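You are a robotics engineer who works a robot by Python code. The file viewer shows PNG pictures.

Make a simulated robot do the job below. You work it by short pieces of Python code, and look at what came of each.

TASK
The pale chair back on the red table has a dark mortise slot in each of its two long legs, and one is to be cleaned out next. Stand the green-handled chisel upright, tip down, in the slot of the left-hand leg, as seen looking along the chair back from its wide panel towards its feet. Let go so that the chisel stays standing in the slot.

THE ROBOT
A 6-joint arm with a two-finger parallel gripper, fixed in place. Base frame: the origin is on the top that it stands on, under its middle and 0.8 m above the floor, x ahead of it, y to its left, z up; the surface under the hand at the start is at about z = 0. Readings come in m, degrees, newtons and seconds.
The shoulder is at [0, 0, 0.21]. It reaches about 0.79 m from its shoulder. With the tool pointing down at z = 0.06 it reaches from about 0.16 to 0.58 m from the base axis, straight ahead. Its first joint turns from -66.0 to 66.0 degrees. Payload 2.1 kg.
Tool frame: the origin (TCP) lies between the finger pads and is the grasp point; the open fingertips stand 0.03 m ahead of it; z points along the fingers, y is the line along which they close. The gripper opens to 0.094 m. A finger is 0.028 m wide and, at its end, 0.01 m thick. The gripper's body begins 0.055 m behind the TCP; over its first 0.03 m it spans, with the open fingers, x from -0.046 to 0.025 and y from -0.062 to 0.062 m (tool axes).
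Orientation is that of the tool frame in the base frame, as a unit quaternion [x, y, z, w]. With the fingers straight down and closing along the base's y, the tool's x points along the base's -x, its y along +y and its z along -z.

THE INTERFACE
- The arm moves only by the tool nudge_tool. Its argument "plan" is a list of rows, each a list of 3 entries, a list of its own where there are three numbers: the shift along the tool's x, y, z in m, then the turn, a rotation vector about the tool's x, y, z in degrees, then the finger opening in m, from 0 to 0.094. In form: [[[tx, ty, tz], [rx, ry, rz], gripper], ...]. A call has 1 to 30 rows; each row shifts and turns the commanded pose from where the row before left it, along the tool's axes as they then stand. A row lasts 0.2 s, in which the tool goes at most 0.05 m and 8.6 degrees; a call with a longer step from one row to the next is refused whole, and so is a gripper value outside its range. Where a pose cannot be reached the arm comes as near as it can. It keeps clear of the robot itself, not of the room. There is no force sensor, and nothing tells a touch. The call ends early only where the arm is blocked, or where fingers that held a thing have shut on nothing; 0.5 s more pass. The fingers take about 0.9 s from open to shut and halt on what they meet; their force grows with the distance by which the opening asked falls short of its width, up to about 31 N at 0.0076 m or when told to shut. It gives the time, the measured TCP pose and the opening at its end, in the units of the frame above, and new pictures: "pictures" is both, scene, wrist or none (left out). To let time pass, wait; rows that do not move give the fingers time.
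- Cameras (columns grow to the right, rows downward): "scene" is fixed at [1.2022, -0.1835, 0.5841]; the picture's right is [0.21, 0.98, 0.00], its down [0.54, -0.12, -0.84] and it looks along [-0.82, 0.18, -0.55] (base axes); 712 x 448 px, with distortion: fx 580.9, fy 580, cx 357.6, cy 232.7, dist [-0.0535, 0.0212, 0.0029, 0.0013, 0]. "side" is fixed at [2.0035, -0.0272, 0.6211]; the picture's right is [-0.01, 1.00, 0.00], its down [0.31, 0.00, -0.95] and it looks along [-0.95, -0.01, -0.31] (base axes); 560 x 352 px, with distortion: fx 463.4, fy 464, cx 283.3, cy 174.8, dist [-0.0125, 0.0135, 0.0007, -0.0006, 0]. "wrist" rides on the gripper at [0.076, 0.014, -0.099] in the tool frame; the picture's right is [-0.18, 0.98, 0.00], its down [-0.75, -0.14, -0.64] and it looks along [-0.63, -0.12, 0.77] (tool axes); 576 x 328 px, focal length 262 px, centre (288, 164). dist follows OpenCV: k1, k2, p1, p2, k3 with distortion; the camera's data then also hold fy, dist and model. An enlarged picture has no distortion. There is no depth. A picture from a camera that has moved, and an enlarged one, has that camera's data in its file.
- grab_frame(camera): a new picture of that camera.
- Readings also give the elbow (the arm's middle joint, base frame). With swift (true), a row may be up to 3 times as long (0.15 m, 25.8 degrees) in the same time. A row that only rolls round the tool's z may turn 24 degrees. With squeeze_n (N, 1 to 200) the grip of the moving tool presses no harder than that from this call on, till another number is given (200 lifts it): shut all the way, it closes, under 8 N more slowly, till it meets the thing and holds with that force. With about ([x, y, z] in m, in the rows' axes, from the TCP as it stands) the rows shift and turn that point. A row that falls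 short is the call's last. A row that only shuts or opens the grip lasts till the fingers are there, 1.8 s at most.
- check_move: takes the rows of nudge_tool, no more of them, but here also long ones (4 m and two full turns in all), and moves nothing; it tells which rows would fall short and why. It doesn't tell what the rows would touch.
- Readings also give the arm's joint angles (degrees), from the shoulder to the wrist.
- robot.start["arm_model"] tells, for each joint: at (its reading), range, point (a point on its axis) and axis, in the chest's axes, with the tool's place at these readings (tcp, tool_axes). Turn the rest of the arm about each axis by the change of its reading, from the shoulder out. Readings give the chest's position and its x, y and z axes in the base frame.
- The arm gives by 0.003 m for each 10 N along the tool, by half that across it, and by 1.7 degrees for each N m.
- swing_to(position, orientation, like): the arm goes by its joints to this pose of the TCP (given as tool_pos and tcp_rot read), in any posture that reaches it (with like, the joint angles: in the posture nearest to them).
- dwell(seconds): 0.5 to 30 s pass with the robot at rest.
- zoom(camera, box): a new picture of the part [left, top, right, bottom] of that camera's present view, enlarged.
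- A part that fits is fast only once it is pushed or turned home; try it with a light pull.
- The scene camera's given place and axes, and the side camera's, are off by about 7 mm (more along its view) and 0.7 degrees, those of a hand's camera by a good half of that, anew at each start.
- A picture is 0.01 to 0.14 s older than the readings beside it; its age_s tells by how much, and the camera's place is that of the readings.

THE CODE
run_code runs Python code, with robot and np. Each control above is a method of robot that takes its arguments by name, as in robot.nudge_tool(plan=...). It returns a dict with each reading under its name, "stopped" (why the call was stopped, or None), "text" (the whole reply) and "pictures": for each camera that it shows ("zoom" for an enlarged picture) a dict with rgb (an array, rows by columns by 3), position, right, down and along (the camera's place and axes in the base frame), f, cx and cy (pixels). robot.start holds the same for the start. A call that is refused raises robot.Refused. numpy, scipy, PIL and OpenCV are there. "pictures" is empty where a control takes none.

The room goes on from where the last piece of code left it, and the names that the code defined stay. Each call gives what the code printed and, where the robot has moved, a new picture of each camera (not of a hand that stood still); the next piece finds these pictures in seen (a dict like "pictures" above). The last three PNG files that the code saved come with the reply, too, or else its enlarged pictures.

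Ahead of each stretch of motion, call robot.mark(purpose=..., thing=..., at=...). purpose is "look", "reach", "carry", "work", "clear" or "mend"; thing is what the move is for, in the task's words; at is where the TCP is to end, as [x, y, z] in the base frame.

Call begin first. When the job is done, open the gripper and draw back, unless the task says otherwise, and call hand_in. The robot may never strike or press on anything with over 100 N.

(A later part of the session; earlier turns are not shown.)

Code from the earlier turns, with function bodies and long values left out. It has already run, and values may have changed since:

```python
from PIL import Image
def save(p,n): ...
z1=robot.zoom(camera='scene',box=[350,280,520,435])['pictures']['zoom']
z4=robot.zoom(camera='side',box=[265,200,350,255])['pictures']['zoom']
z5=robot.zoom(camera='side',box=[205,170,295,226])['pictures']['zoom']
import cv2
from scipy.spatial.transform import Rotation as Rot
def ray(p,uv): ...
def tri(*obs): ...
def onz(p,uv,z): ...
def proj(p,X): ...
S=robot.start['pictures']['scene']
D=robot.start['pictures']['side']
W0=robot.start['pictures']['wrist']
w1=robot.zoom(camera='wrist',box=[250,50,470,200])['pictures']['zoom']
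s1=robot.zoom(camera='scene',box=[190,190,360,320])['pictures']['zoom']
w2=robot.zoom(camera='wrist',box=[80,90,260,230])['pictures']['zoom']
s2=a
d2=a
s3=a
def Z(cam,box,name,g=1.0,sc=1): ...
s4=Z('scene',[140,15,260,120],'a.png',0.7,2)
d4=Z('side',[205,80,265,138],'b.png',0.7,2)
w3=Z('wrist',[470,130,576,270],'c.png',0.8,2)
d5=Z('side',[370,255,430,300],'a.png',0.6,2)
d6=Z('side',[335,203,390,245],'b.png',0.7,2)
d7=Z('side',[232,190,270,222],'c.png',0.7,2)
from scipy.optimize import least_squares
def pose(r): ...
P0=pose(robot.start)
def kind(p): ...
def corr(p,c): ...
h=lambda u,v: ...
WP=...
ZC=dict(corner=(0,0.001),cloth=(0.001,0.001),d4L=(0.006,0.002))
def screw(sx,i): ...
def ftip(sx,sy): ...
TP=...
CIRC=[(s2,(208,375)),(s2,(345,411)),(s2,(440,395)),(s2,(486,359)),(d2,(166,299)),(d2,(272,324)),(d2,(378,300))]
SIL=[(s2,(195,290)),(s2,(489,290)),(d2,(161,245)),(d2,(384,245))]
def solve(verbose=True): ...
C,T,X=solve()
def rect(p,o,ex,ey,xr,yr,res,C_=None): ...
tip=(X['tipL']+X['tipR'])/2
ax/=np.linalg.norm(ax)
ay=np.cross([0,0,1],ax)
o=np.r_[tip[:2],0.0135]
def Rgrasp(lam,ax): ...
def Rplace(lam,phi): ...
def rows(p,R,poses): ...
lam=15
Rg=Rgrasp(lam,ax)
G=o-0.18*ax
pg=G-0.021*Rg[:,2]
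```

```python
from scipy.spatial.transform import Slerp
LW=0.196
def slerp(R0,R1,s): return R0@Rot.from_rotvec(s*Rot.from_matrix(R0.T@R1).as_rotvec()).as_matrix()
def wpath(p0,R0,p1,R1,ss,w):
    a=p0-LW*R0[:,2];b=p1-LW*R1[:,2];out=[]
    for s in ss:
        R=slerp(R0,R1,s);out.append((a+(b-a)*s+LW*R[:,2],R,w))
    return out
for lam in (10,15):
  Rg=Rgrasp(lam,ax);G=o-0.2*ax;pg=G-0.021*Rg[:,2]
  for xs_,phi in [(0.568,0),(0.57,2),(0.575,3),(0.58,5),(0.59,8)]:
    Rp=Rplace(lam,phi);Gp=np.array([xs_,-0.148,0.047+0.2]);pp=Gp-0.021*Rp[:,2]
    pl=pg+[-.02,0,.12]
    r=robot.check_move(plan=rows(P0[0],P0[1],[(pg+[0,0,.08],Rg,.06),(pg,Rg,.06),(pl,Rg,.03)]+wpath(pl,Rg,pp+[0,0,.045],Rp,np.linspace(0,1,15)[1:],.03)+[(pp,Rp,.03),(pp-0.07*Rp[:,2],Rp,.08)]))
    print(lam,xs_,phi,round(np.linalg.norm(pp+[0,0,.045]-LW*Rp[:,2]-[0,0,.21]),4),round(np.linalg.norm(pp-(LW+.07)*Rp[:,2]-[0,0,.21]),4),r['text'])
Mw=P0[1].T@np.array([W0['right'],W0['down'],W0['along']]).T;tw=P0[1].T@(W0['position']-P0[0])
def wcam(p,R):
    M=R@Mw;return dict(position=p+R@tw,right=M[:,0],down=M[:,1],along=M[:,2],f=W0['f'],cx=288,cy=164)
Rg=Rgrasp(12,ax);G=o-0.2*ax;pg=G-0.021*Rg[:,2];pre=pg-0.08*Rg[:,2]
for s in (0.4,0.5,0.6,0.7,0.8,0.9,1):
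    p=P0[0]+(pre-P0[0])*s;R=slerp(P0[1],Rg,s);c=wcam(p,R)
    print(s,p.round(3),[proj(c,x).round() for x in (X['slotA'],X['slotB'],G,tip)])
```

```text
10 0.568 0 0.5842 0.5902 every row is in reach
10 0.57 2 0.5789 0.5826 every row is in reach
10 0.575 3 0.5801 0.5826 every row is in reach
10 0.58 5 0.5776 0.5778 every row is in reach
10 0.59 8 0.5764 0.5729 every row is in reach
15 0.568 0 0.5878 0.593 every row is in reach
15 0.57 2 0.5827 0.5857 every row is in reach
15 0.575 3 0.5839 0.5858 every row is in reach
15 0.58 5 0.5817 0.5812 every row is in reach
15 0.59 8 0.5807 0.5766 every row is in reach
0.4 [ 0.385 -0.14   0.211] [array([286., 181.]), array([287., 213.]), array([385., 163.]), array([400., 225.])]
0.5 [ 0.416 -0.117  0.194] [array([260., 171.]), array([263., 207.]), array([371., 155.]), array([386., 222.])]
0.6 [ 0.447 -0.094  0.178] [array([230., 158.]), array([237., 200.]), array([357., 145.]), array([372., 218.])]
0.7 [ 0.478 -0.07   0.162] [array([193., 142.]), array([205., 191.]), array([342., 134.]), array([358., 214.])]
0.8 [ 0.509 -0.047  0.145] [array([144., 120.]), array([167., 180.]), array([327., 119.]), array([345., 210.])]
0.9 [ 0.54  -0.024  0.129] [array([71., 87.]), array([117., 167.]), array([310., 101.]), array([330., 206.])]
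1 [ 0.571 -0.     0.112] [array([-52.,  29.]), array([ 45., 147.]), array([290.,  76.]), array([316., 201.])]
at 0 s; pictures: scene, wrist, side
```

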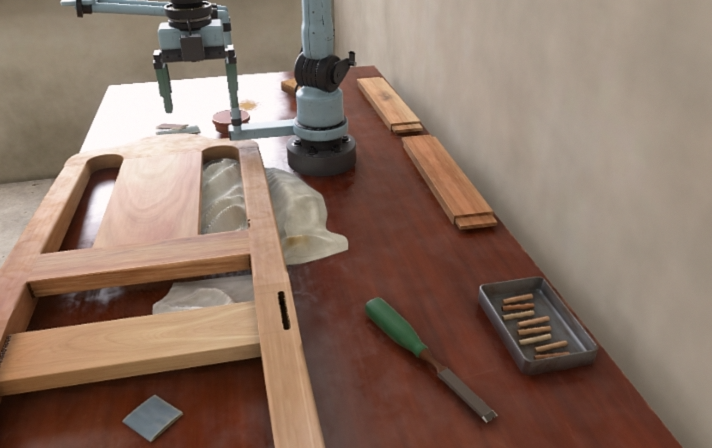

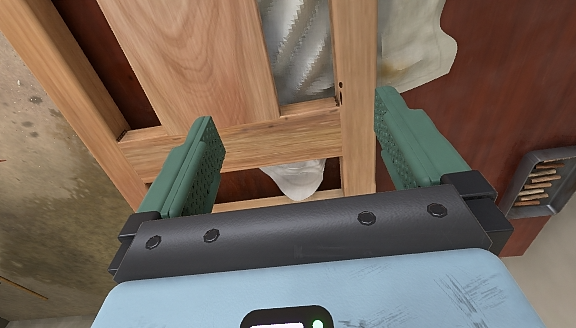

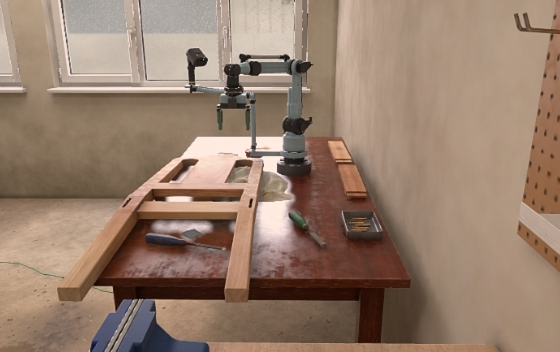

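```python
lam=10
Rg=Rgrasp(lam,ax);G=o-0.2*ax;pg=G-0.021*Rg[:,2];pre=pg-0.07*Rg[:,2]
cmd=[P0[0].copy(),P0[1].copy(),0.094]
def ease(n):
    t=np.arange(1,n+1)/n;return 0.6*(3*t**2-2*t**3)+0.4*t
def line(p0,R0,w0,p1,R1,w1,n): return [(p0+(p1-p0)*s,slerp(R0,R1,s),w0+(w1-w0)*s) for s in ease(n)]
def go(poses,**k):
    global cmd,last
    r=robot.nudge_tool(plan=rows(cmd[0],cmd[1],poses),**k);cmd=[np.array(poses[-1][0]),np.array(poses[-1][1]),poses[-1][2]];last=r
    P=pose(r);print(r['text']);print('stopped',r['stopped'],'err',(P[0]-cmd[0]).round(4),Rot.from_matrix(P[1]@cmd[1].T).as_rotvec(degrees=True).round(2));return P
robot.mark(purpose='reach',thing='green-handled chisel',at=[float(v) for v in pg])
s=0.57
P1=go(line(*cmd,P0[0]+(pre-P0[0])*s,slerp(P0[1],Rg,s),0.094,7))
W1=robot.grab_frame(camera='wrist')['pictures']['wrist']
w4=Z('wrist',[185,145,290,210],'a.png',0.7,2)
w5=Z('wrist',[300,100,420,200],'b.png',0.8,2)
u=proj(S,P1[0]+[0,0,0.025]);s5=Z('scene',[u[0]-70,u[1]-55,u[0]+70,u[1]+55],'c.png',0.7,2)
```

```text
t: 1.9
tool_pos: [0.4411, -0.1016, 0.1776]
tcp_rot: [-0.103, 0.993, 0.008, 0.051]
width: 0.0937
joint angles: [14.1, 22.0, 0.0, 106.1, 2.8, 84.9, -26.1]
elbow: [0.0911, -0.0237, 0.442]
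joints allow a turn about the tool's z of: [190.0, -140.0]
chest position: [0.0001, 0.0007, 0.2099]
chest axes: [[1.0, 0.0, 0.0], [0.0, 1.0, 0.0], [0.0, 0.0, 1.0]]
stopped None err [ 0.0007 -0.0022 -0.0002] [-0.05 -0.23 -0.29]
at 2 s; pictures: scene, wrist, side, a.png, b.png, c.png
```

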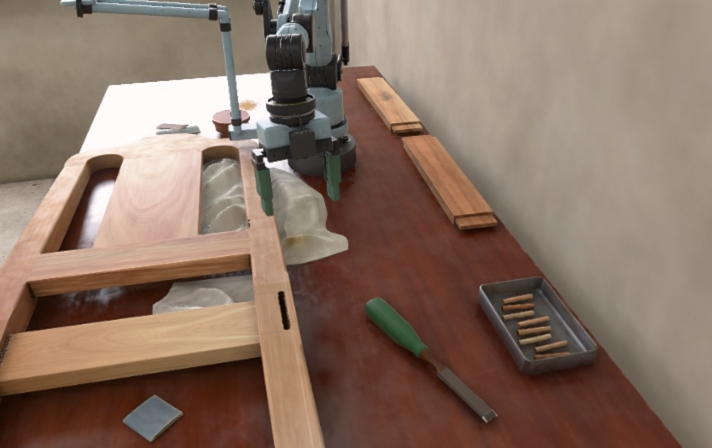

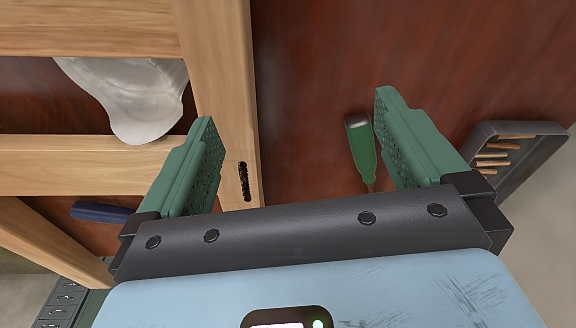

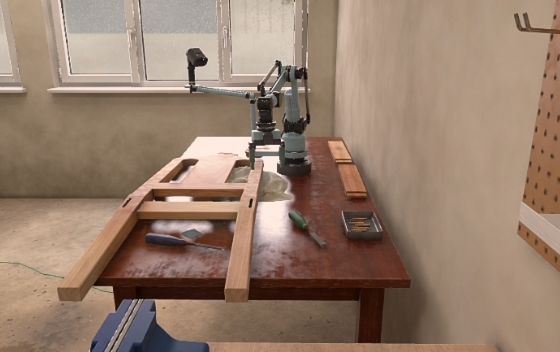

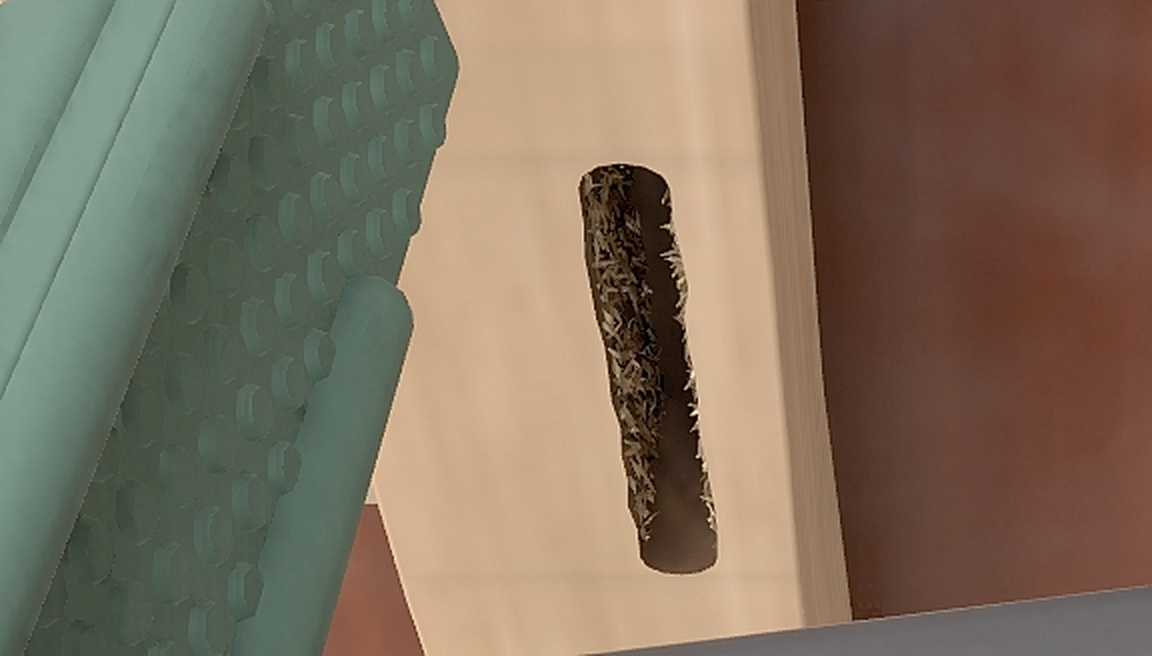

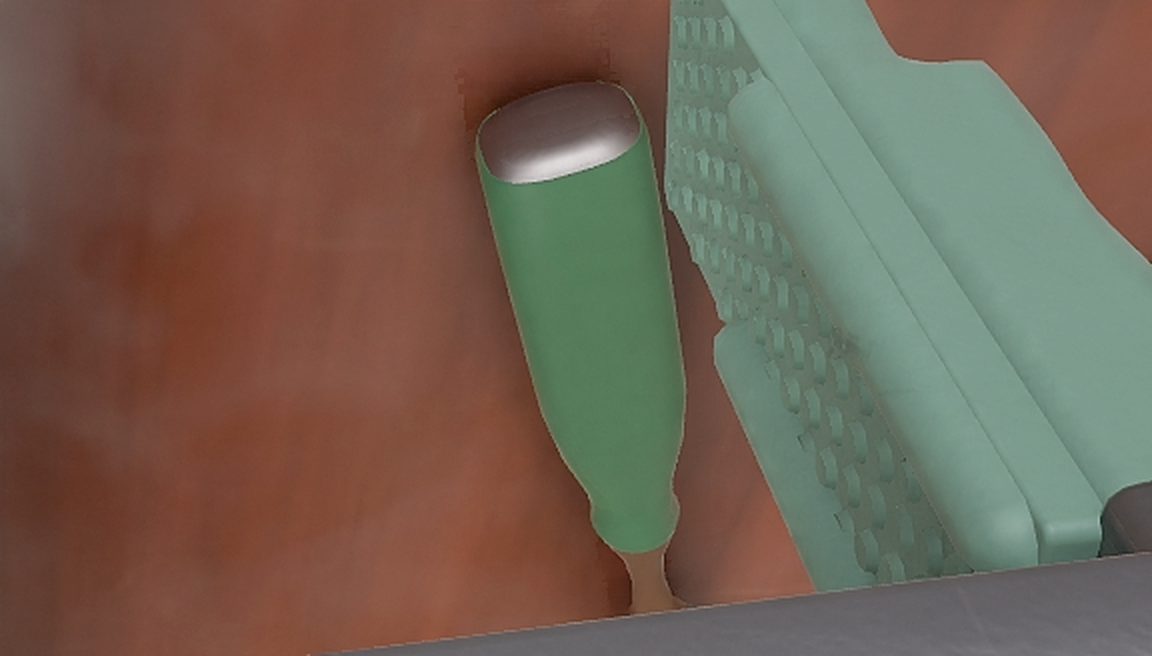

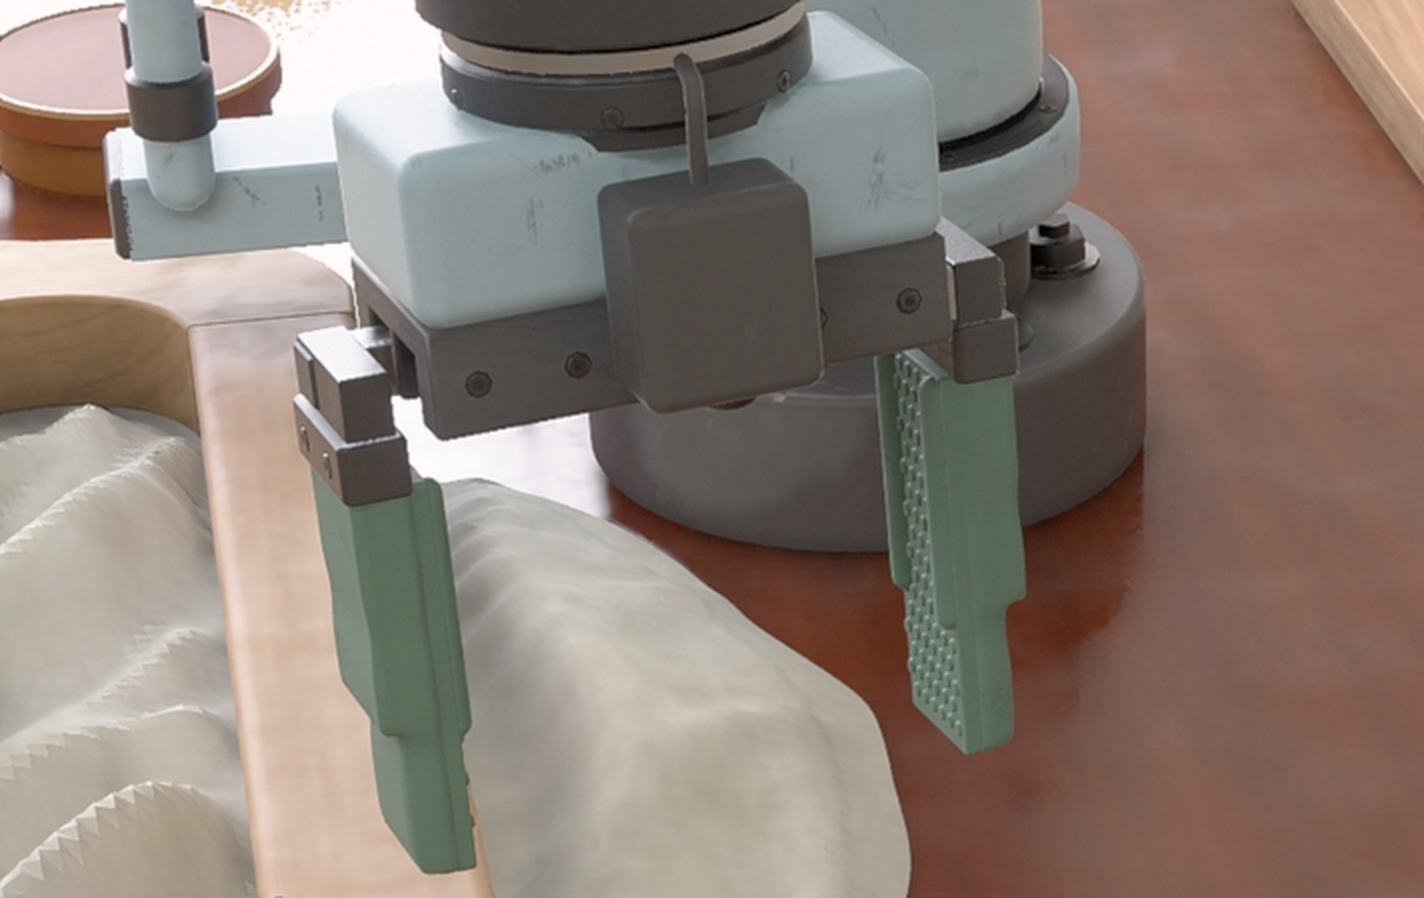

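```python
WP['slotA'].append((w4,h(622,164)));WP['slotB'].append((w4,h(681,574)))
for i,uv in [(0,(479,384)),(1,(578,365)),(3,(909,301))]: TP.append((s5,h(*uv),P1,screw(-1,i)))
TP+=[(s5,h(475,868),P1,ftip(-1,-1)),(s5,h(968,753),P1,ftip(-1,1))]
C,T,X=solve()
u=proj(D,P1[0]+[0,0,0.025]);d8=Z('side',[u[0]-30,u[1]-28,u[0]+30,u[1]+28],'a.png',0.7,2)
w6=Z('wrist',[460,115,576,200],'b.png',0.8,2)
A,B=X['slotA'],X['slotB'];ex=(B-A)/np.linalg.norm(B-A);ey=np.cross([0,0,1],ex);ey/=np.linalg.norm(ey)
print(np.degrees(np.arcsin(ex[2])),np.degrees(np.arctan2(ex[1],ex[0])))
Image.fromarray(np.vstack([rect(p,A,ex,ey,(-0.03,0.11),(-0.014,0.014),0.0001) for p in (s3,w4,d7)])).save('c.png')
```

```text
cost 21.996111625587783 180
[[ 0.0038 -0.0039  0.0032  0.0067  0.0028  0.0078]
 [-0.0025 -0.0021  0.0004  0.002   0.0039  0.0031]
 [-0.0024  0.001  -0.0103 -0.0067  0.0019 -0.0009]]
[ 0.0249  0.0392  0.0214 -0.063   0.0138  0.0009  0.0305  0.0786]
hole [ 0.3282 -0.1805  0.0613] [0.0009 0.0005 0.0008]
hole2 [ 0.3455 -0.1812  0.0626] [0.0009 0.0005 0.0008]
cloth [ 0.3672 -0.0151  0.0006] [0.001  0.0006 0.0006]
tipL [0.78   0.0708 0.0108] [0.0016 0.0011 0.0013]
tipR [0.7732 0.0883 0.0108] [0.0016 0.0011 0.0013]
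shL [0.6946 0.0381 0.0148] [0.0018 0.001  0.0014]
shR [0.6874 0.0549 0.015 ] [0.0018 0.001  0.0014]
ferr [0.6525 0.0312 0.0137] [0.0019 0.0009 0.0014]
slotA [ 0.5502 -0.1485  0.0736] [0.0008 0.0005 0.0008]
slotB [ 0.6287 -0.1496  0.0712] [0.0009 0.0006 0.0008]
d2R [0.5878 0.2301 0.0076] [0.0014 0.0011 0.0008]
d3R [0.6035 0.2222 0.0077] [0.0014 0.0011 0.0008]
d4R [0.6202 0.2381 0.0073] [0.0014 0.0011 0.0008]
d4L [0.6242 0.1873 0.0078] [0.0014 0.0011 0.0008]
d5L [0.6386 0.1799 0.0076] [0.0014 0.0011 0.0008]
d5R [0.6411 0.2299 0.0076] [0.0014 0.0012 0.0009]
d6R [0.6566 0.222  0.0077] [0.0014 0.0012 0.0009]
d7L [0.6773 0.1871 0.0076] [0.0014 0.0012 0.0011]
corner [ 0.9393  0.2903 -0.0011] [0.0019 0.0016 0.0009]
[]
-1.793285879736047 -0.81436245012174
at 2 s; pictures: a.png, b.png, c.png
```

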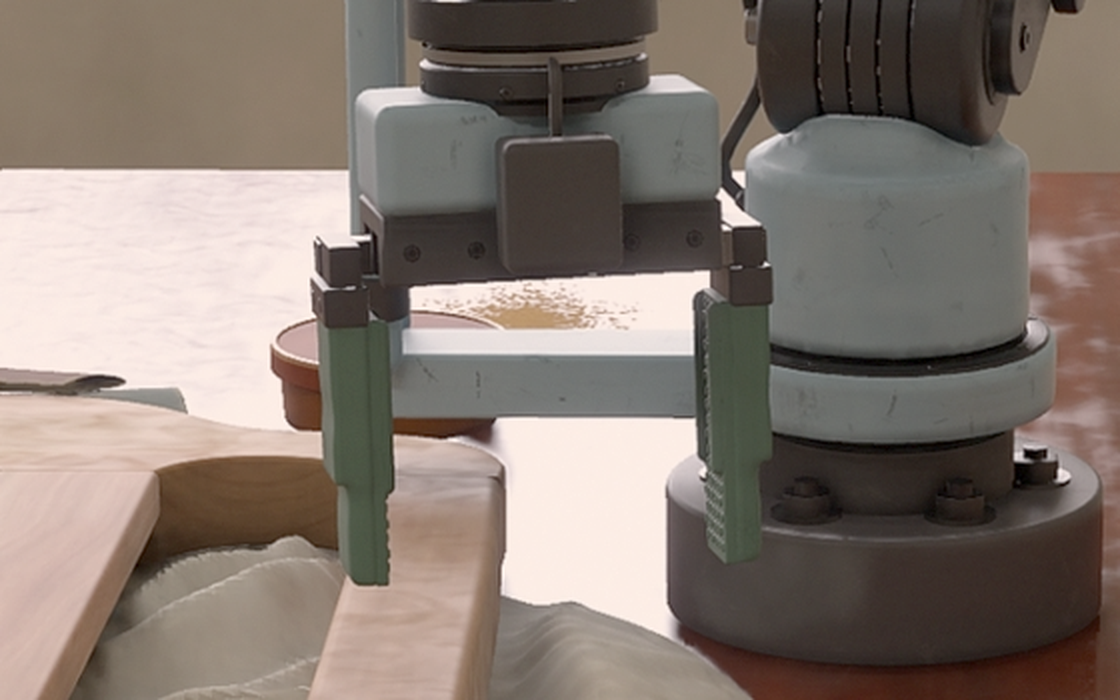

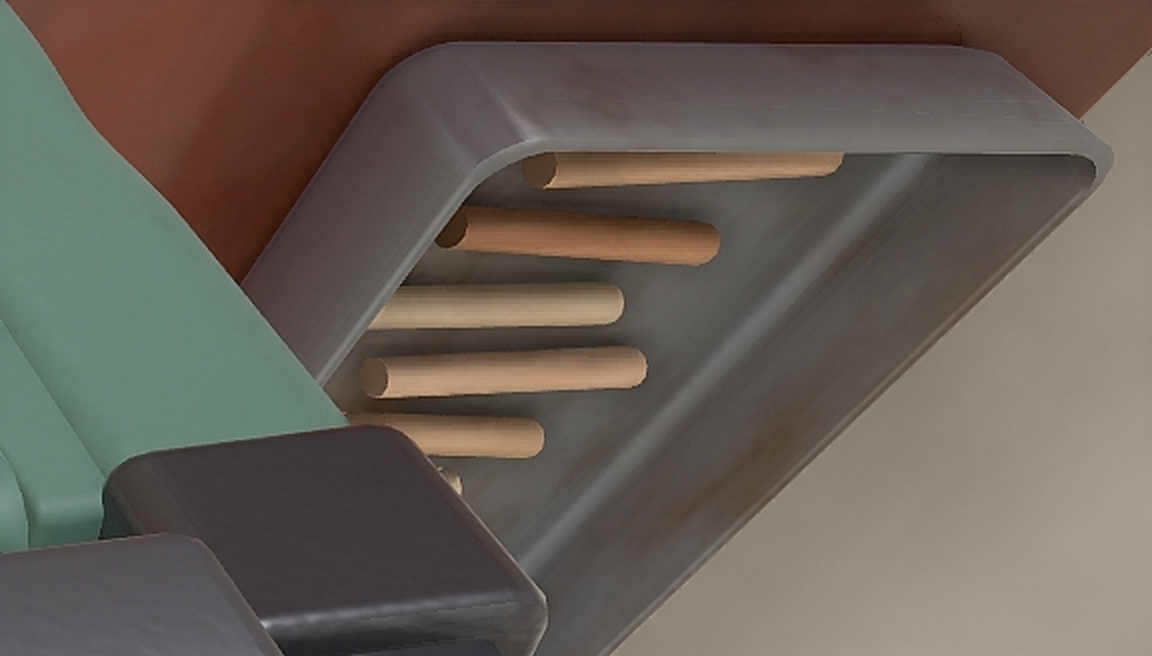

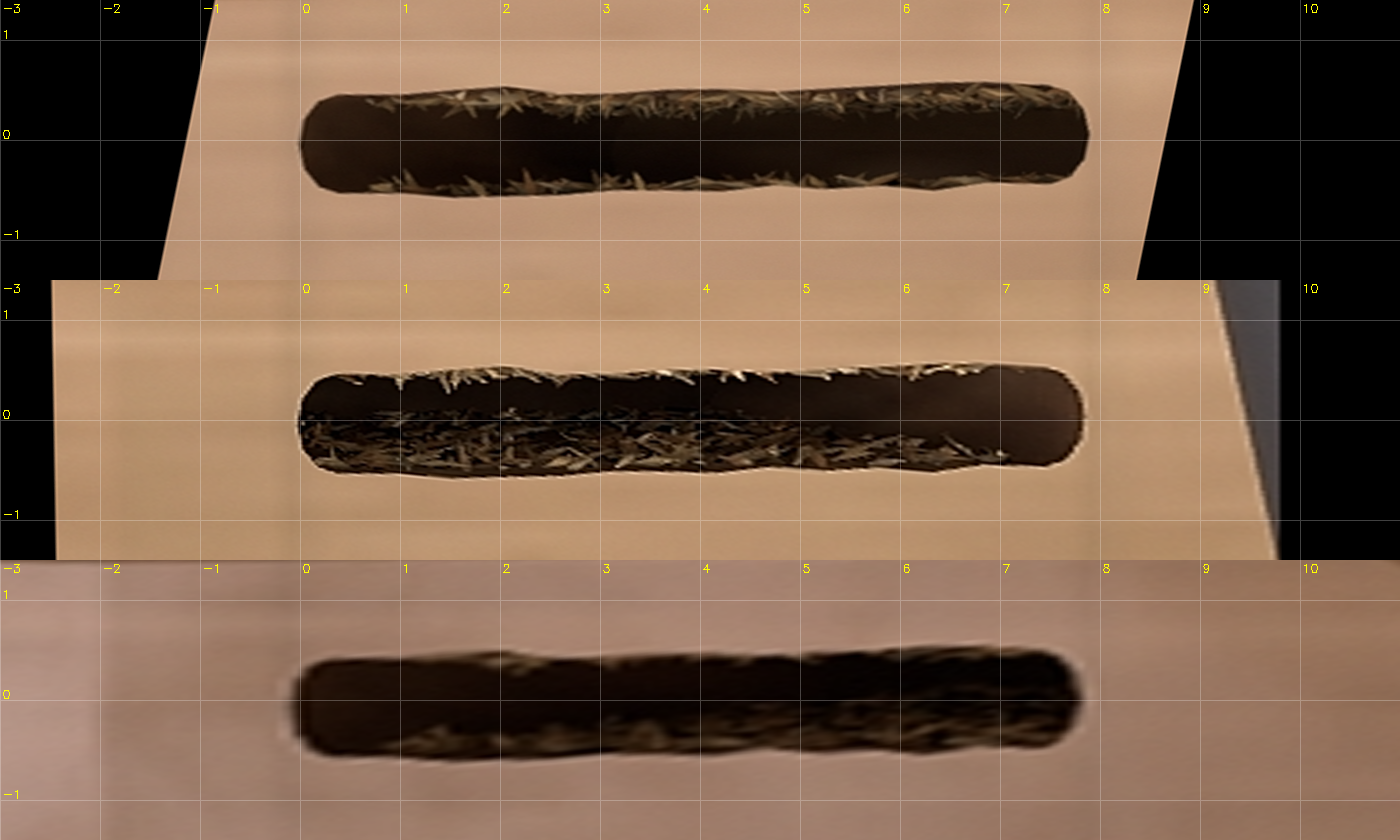

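```python
for i,uv in enumerate([(412,254),(476,250),(632,242),(695,239)]): TP.append((d8,h(*uv),P1,screw(-1,i)))
TP+=[(d8,h(388,584),P1,ftip(-1,-1)),(d8,h(727,563),P1,ftip(-1,1))]
WP['d4L'].append((w6,h(374,378)))
C,T,X=solve(False)
tip=(X['tipL']+X['tipR'])/2;ax=tip-X['ferr'];ax[2]=0;ax/=np.linalg.norm(ax);ay=np.cross([0,0,1],ax)
print(tip,np.degrees(np.arctan2(ax[1],ax[0])),X['slotA'],X['slotB'],X['ferr'])
o=np.r_[tip[:2],0.0125]
Image.fromarray(np.vstack([rect(p,o,ax,ay,(-0.29,0.02),(-0.03,0.03),0.00025) for p in (z1,w5,z4)])).save('a.png')
```

```text
[0.7757587  0.07985414 0.0105946 ] 21.32305310758996 [ 0.54988072 -0.14839017  0.07349564] [ 0.62826361 -0.14945488  0.071004  ] [0.65176435 0.03145329 0.01347651]
at 2 s; pictures: a.png
```

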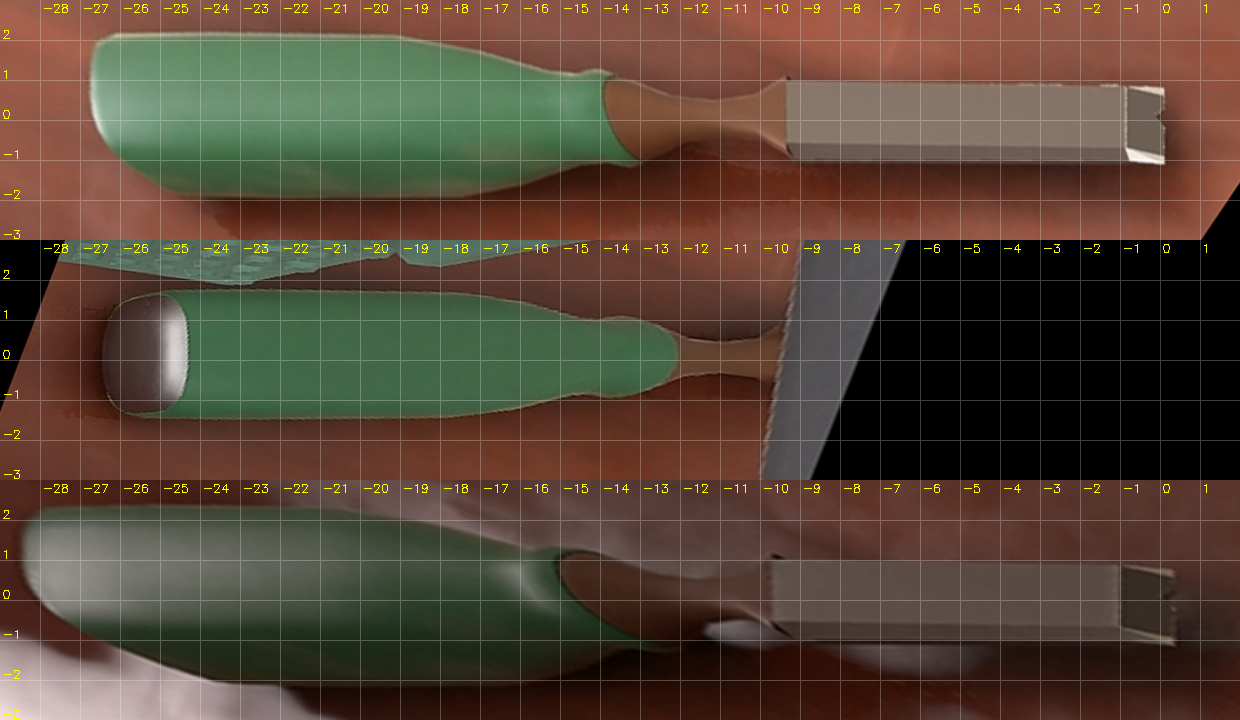

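```python
lam=6
G=o-0.2*ax+0.0012*ay
a_=np.radians(21.0);ax2=np.array([np.cos(a_),np.sin(a_),0])
Rg=Rgrasp(lam,ax2);pg=G-0.0222*Rg[:,2];print(pg)
def bez(pts,s):
    pts=[np.array(p,float) for p in pts]
    while len(pts)>1: pts=[a+(b-a)*s for a,b in zip(pts,pts[1:])]
    return pts[0]
pts=[cmd[0],pg-0.10*Rg[:,2],pg-0.07*Rg[:,2],pg]
poses=[(bez(pts,s),slerp(cmd[1],Rg,min(1,s/0.7)),0.094+(0.06-0.094)*min(1,s/0.8)) for s in ease(10)]
for p in poses: print(p[0].round(3))
print(robot.check_move(plan=rows(cmd[0],cmd[1],poses))['text'])
robot.mark(purpose='reach',thing='green-handled chisel',at=[float(v) for v in pg])
P2=go(poses)
u=proj(S,P2[0]);s6=Z('scene',[u[0]-70,u[1]-55,u[0]+70,u[1]+55],'a.png',0.7,2)
u=proj(D,P2[0]+[0,0,.02]);d9=Z('side',[u[0]-30,u[1]-28,u[0]+30,u[1]+28],'b.png',0.7,2)
```

```text
[0.58684695 0.00741518 0.03457839]
[ 0.462 -0.083  0.17 ]
[ 0.491 -0.061  0.16 ]
[ 0.52  -0.04   0.147]
[ 0.544 -0.021  0.132]
[ 0.562 -0.008  0.116]
[ 0.574 -0.     0.098]
[0.58  0.004 0.08 ]
[0.584 0.006 0.062]
[0.586 0.007 0.046]
[0.587 0.007 0.035]
every row is in reach
t: 4.4
tool_pos: [0.5867, 0.0054, 0.0334]
tcp_rot: [-0.182, 0.982, 0.01, 0.054]
width: 0.0596
joint angles: [0.2, 66.6, 0.0, 108.8, 2.3, 84.2, -21.4]
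elbow: [0.2313, -0.0018, 0.3057]
joints allow a turn about the tool's z of: [190.0, -150.0]
chest position: [0.0001, 0.0007, 0.2099]
chest axes: [[1.0, 0.0, 0.0], [0.0, 1.0, 0.0], [0.0, 0.0, 1.0]]
stopped None err [-0.0001 -0.002  -0.0012] [ 0.1  -0.28 -0.  ]
at 4 s; pictures: scene, wrist, side, a.png, b.png
```

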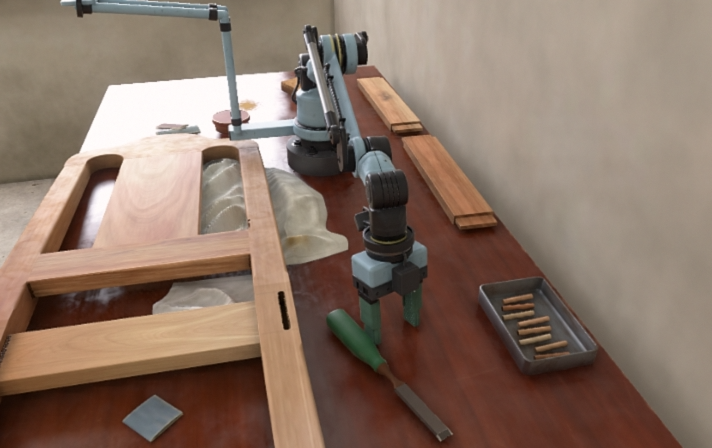

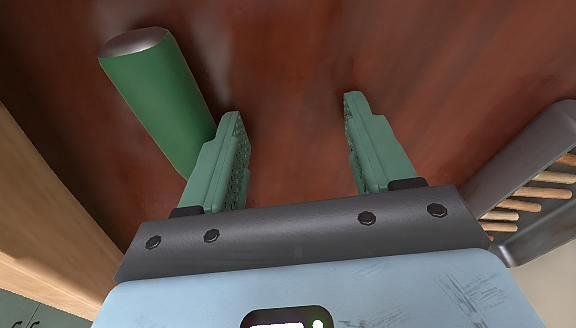

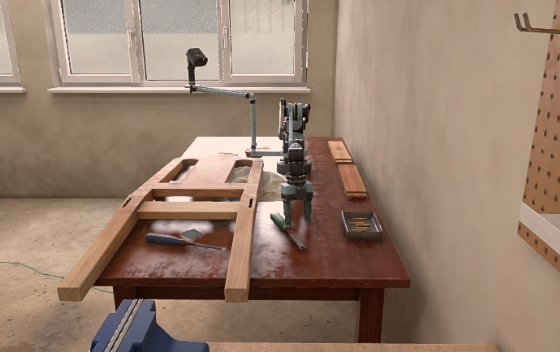

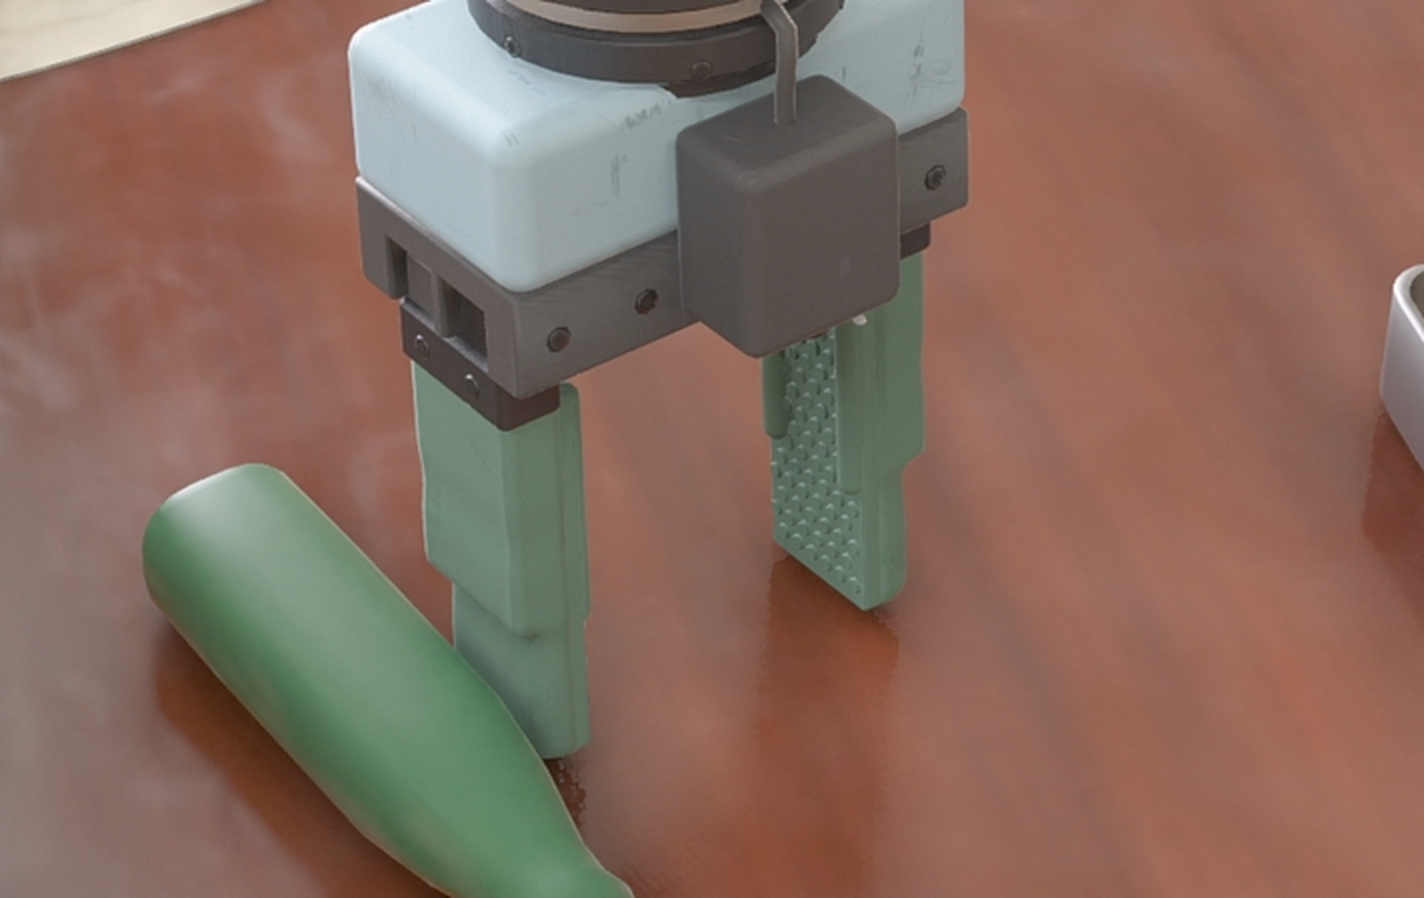

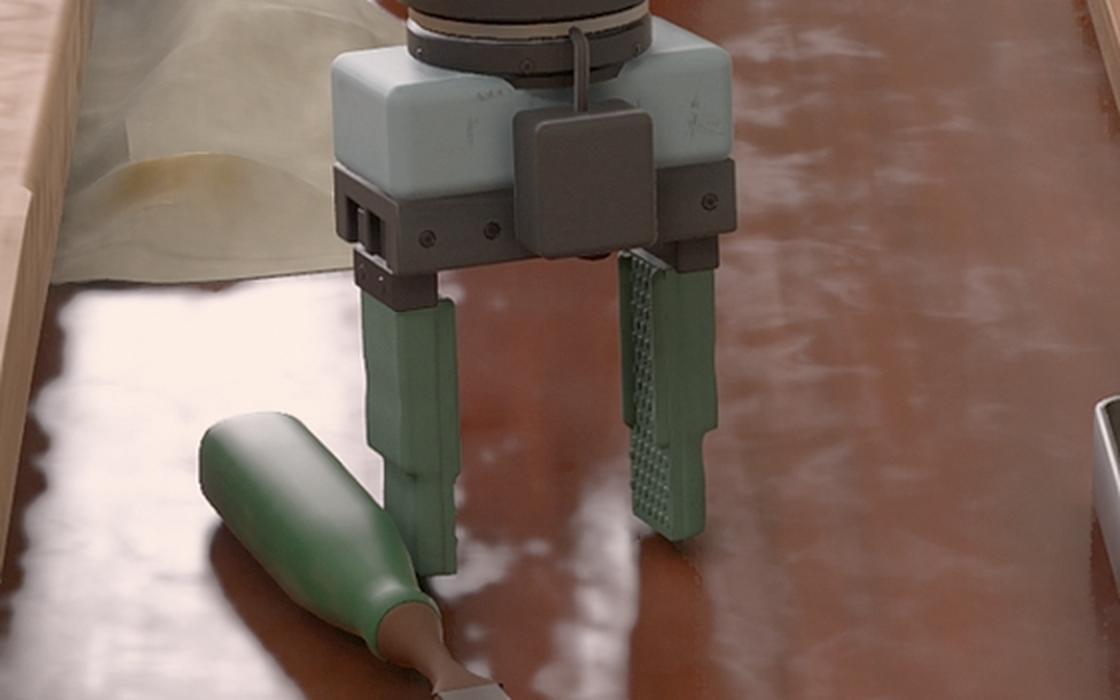

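```python
for i,uv in [(0,(558,339)),(1,(646,301)),(3,(935,178))]: TP.append((s6,h(*uv),P2,screw(-1,i)))
TP+=[(s6,h(865,609),P2,ftip(-1,1))]
for i,uv in [(0,(428,238)),(1,(492,230)),(3,(710,202))]: TP.append((d9,h(*uv),P2,screw(-1,i)))
TP+=[(d9,h(456,573),P2,ftip(-1,-1)),(d9,h(673,541),P2,ftip(-1,1))]
C,T,X=solve(False);print(X['slotA'],X['slotB'],X['tipL'],X['ferr'])
s7=Z('scene',[315,295,470,447],'a.png',0.8,2)
w7=Z('wrist',[70,10,290,200],'b.png',0.8,2)
s8=Z('scene',[268,286,300,334],'c.png',0.5,1)
print(np.abs(s8['rgb'].astype(float)-s3['rgb']).mean(), cv2.phaseCorrelate(s8['rgb'].mean(2),s3['rgb'].mean(2)))
```

```text
[ 0.5509269  -0.1483265   0.07376656] [ 0.62951604 -0.14934217  0.07128707] [0.78071804 0.07207838 0.01046508] [0.6528849  0.03219234 0.01333212]
2.6526665582276054 ((0.02022073412018699, -0.008412649845865872), 0.9216569504919503)
at 4 s; pictures: a.png, b.png, c.png
```

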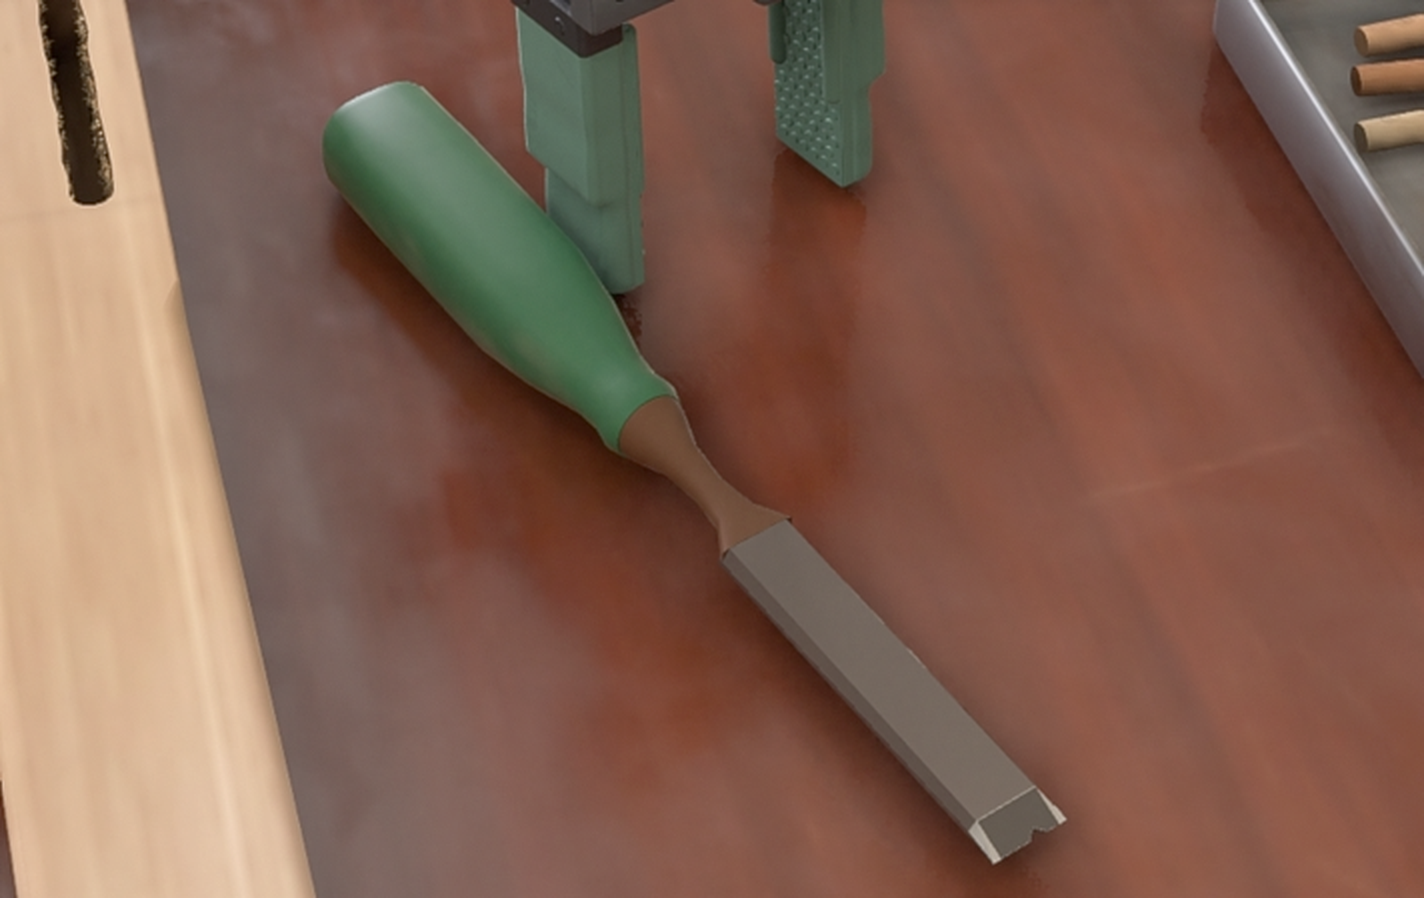

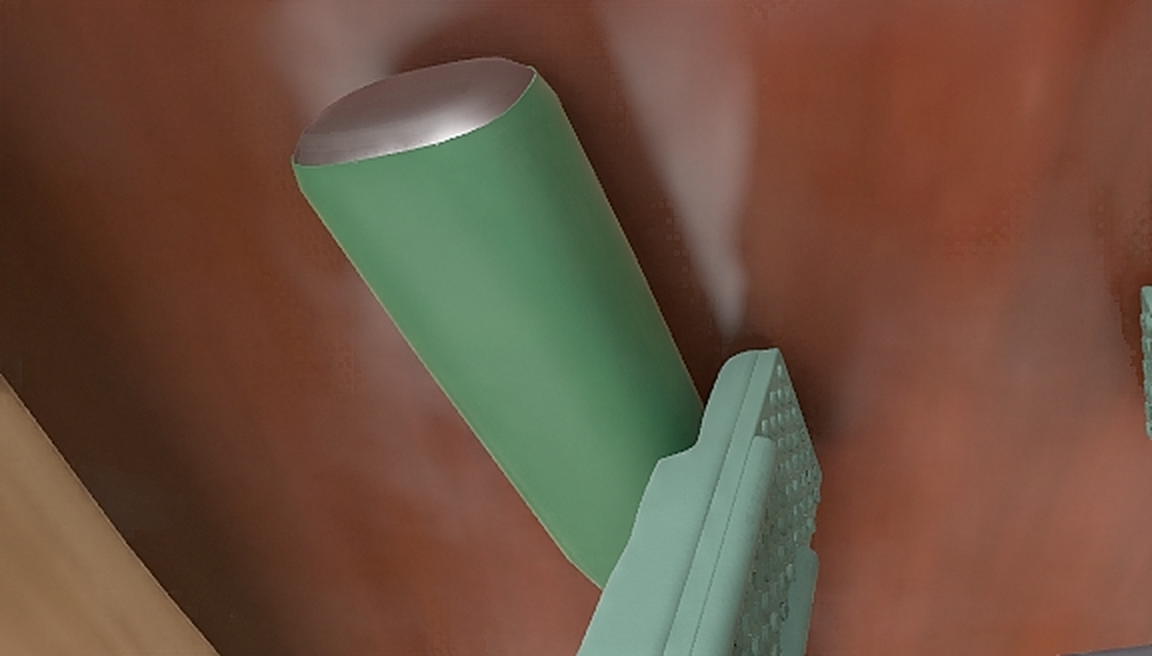

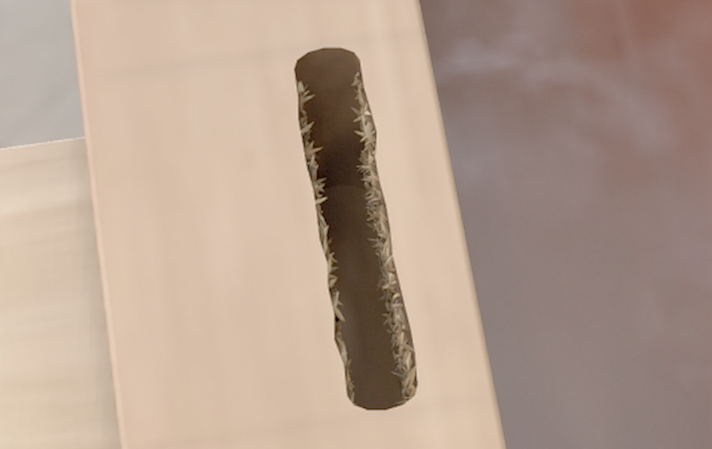

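```python
q=corr(s7,C)
tL=onz(q,h(995,863),X['tipL'][2]);tR=onz(q,h(1067,821),X['tipR'][2]);sL=onz(q,h(723,556),X['shL'][2]);sR=onz(q,h(791,518),X['shR'][2]);fe=onz(q,h(648,425),X['ferr'][2])
tip=(tL+tR)/2;ax=tip-fe;ax[2]=0;ax/=np.linalg.norm(ax);ay=np.cross([0,0,1],ax)
print(tL,tR,sL,sR,fe,np.degrees(np.arctan2(ax[1],ax[0])))
o=np.r_[tip[:2],0.0125]
d10=Z('side',[255,205,325,255],'b.png',0.8,1)
Image.fromarray(np.vstack([rect(p,o,ax,ay,(-0.29,0.02),(-0.03,0.03),0.00025) for p in (s7,w7,d10)])).save('a.png')
print('leg edge',onz(q,h(160,170),0.071))
```

```text
[0.7941 0.0086 0.0105] [0.7877 0.0262 0.0105] [ 0.7088 -0.0243  0.0145] [ 0.7017 -0.0068  0.0147] [ 0.6667 -0.0303  0.0133] 21.00968403415997
leg edge [ 0.6211 -0.1328  0.071 ]
at 4 s; pictures: b.png, a.png
```

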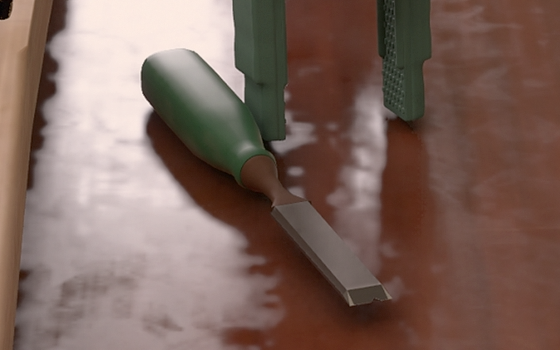

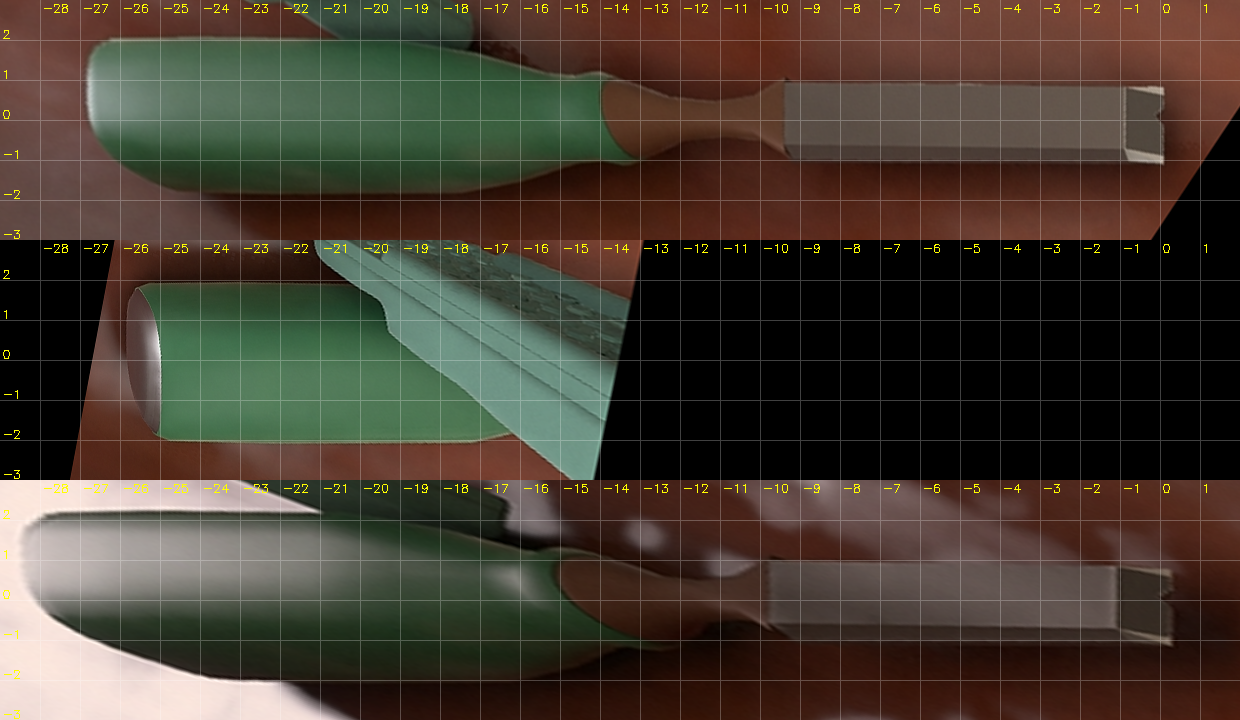

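```python
lam=8
G=o-0.2*ax+0.0005*ay
a_=np.radians(20.8);ax2=np.array([np.cos(a_),np.sin(a_),0])
Rg=Rgrasp(lam,ax2);pg=G-0.0232*Rg[:,2];print(pg)
p0=cmd[0].copy();R0=cmd[1].copy()
prof=[(0,0.014),(0.02,0.034),(0.2,0.049),(0.5,0.053),(0.8,0.049),(0.98,0.036),(1,0.02),(1,0.007),(1,0)]
poses=[(p0+(pg-p0)*s+[0,0,z],slerp(R0,Rg,s),0.06) for s,z in prof]
print(robot.check_move(plan=rows(cmd[0],cmd[1],poses))['text'])
robot.mark(purpose='mend',thing='green-handled chisel',at=[float(v) for v in pg])
P3=go(poses)
u=proj(S,P3[0]);s9=Z('scene',[u[0]-70,u[1]-55,u[0]+70,u[1]+55],'a.png',0.7,2)
```

```text
[ 0.60099839 -0.05498496  0.03547422]
every row is in reach
t: 6.6
tool_pos: [0.6009, -0.0555, 0.0354]
tcp_rot: [-0.182, 0.981, 0.014, 0.071]
width: 0.0596
joint angles: [6.6, 71.3, 0.0, 104.1, 3.9, 82.7, -27.7]
elbow: [0.234, -0.0283, 0.2908]
joints allow a turn about the tool's z of: [200.0, -140.0]
chest position: [0.0001, 0.0007, 0.2099]
chest axes: [[1.0, 0.0, 0.0], [0.0, 1.0, 0.0], [0.0, 0.0, 1.0]]
stopped None err [-0.0001 -0.0005 -0.0001] [ 0.19 -0.24  0.23]
at 7 s; pictures: scene, wrist, side, a.png
```

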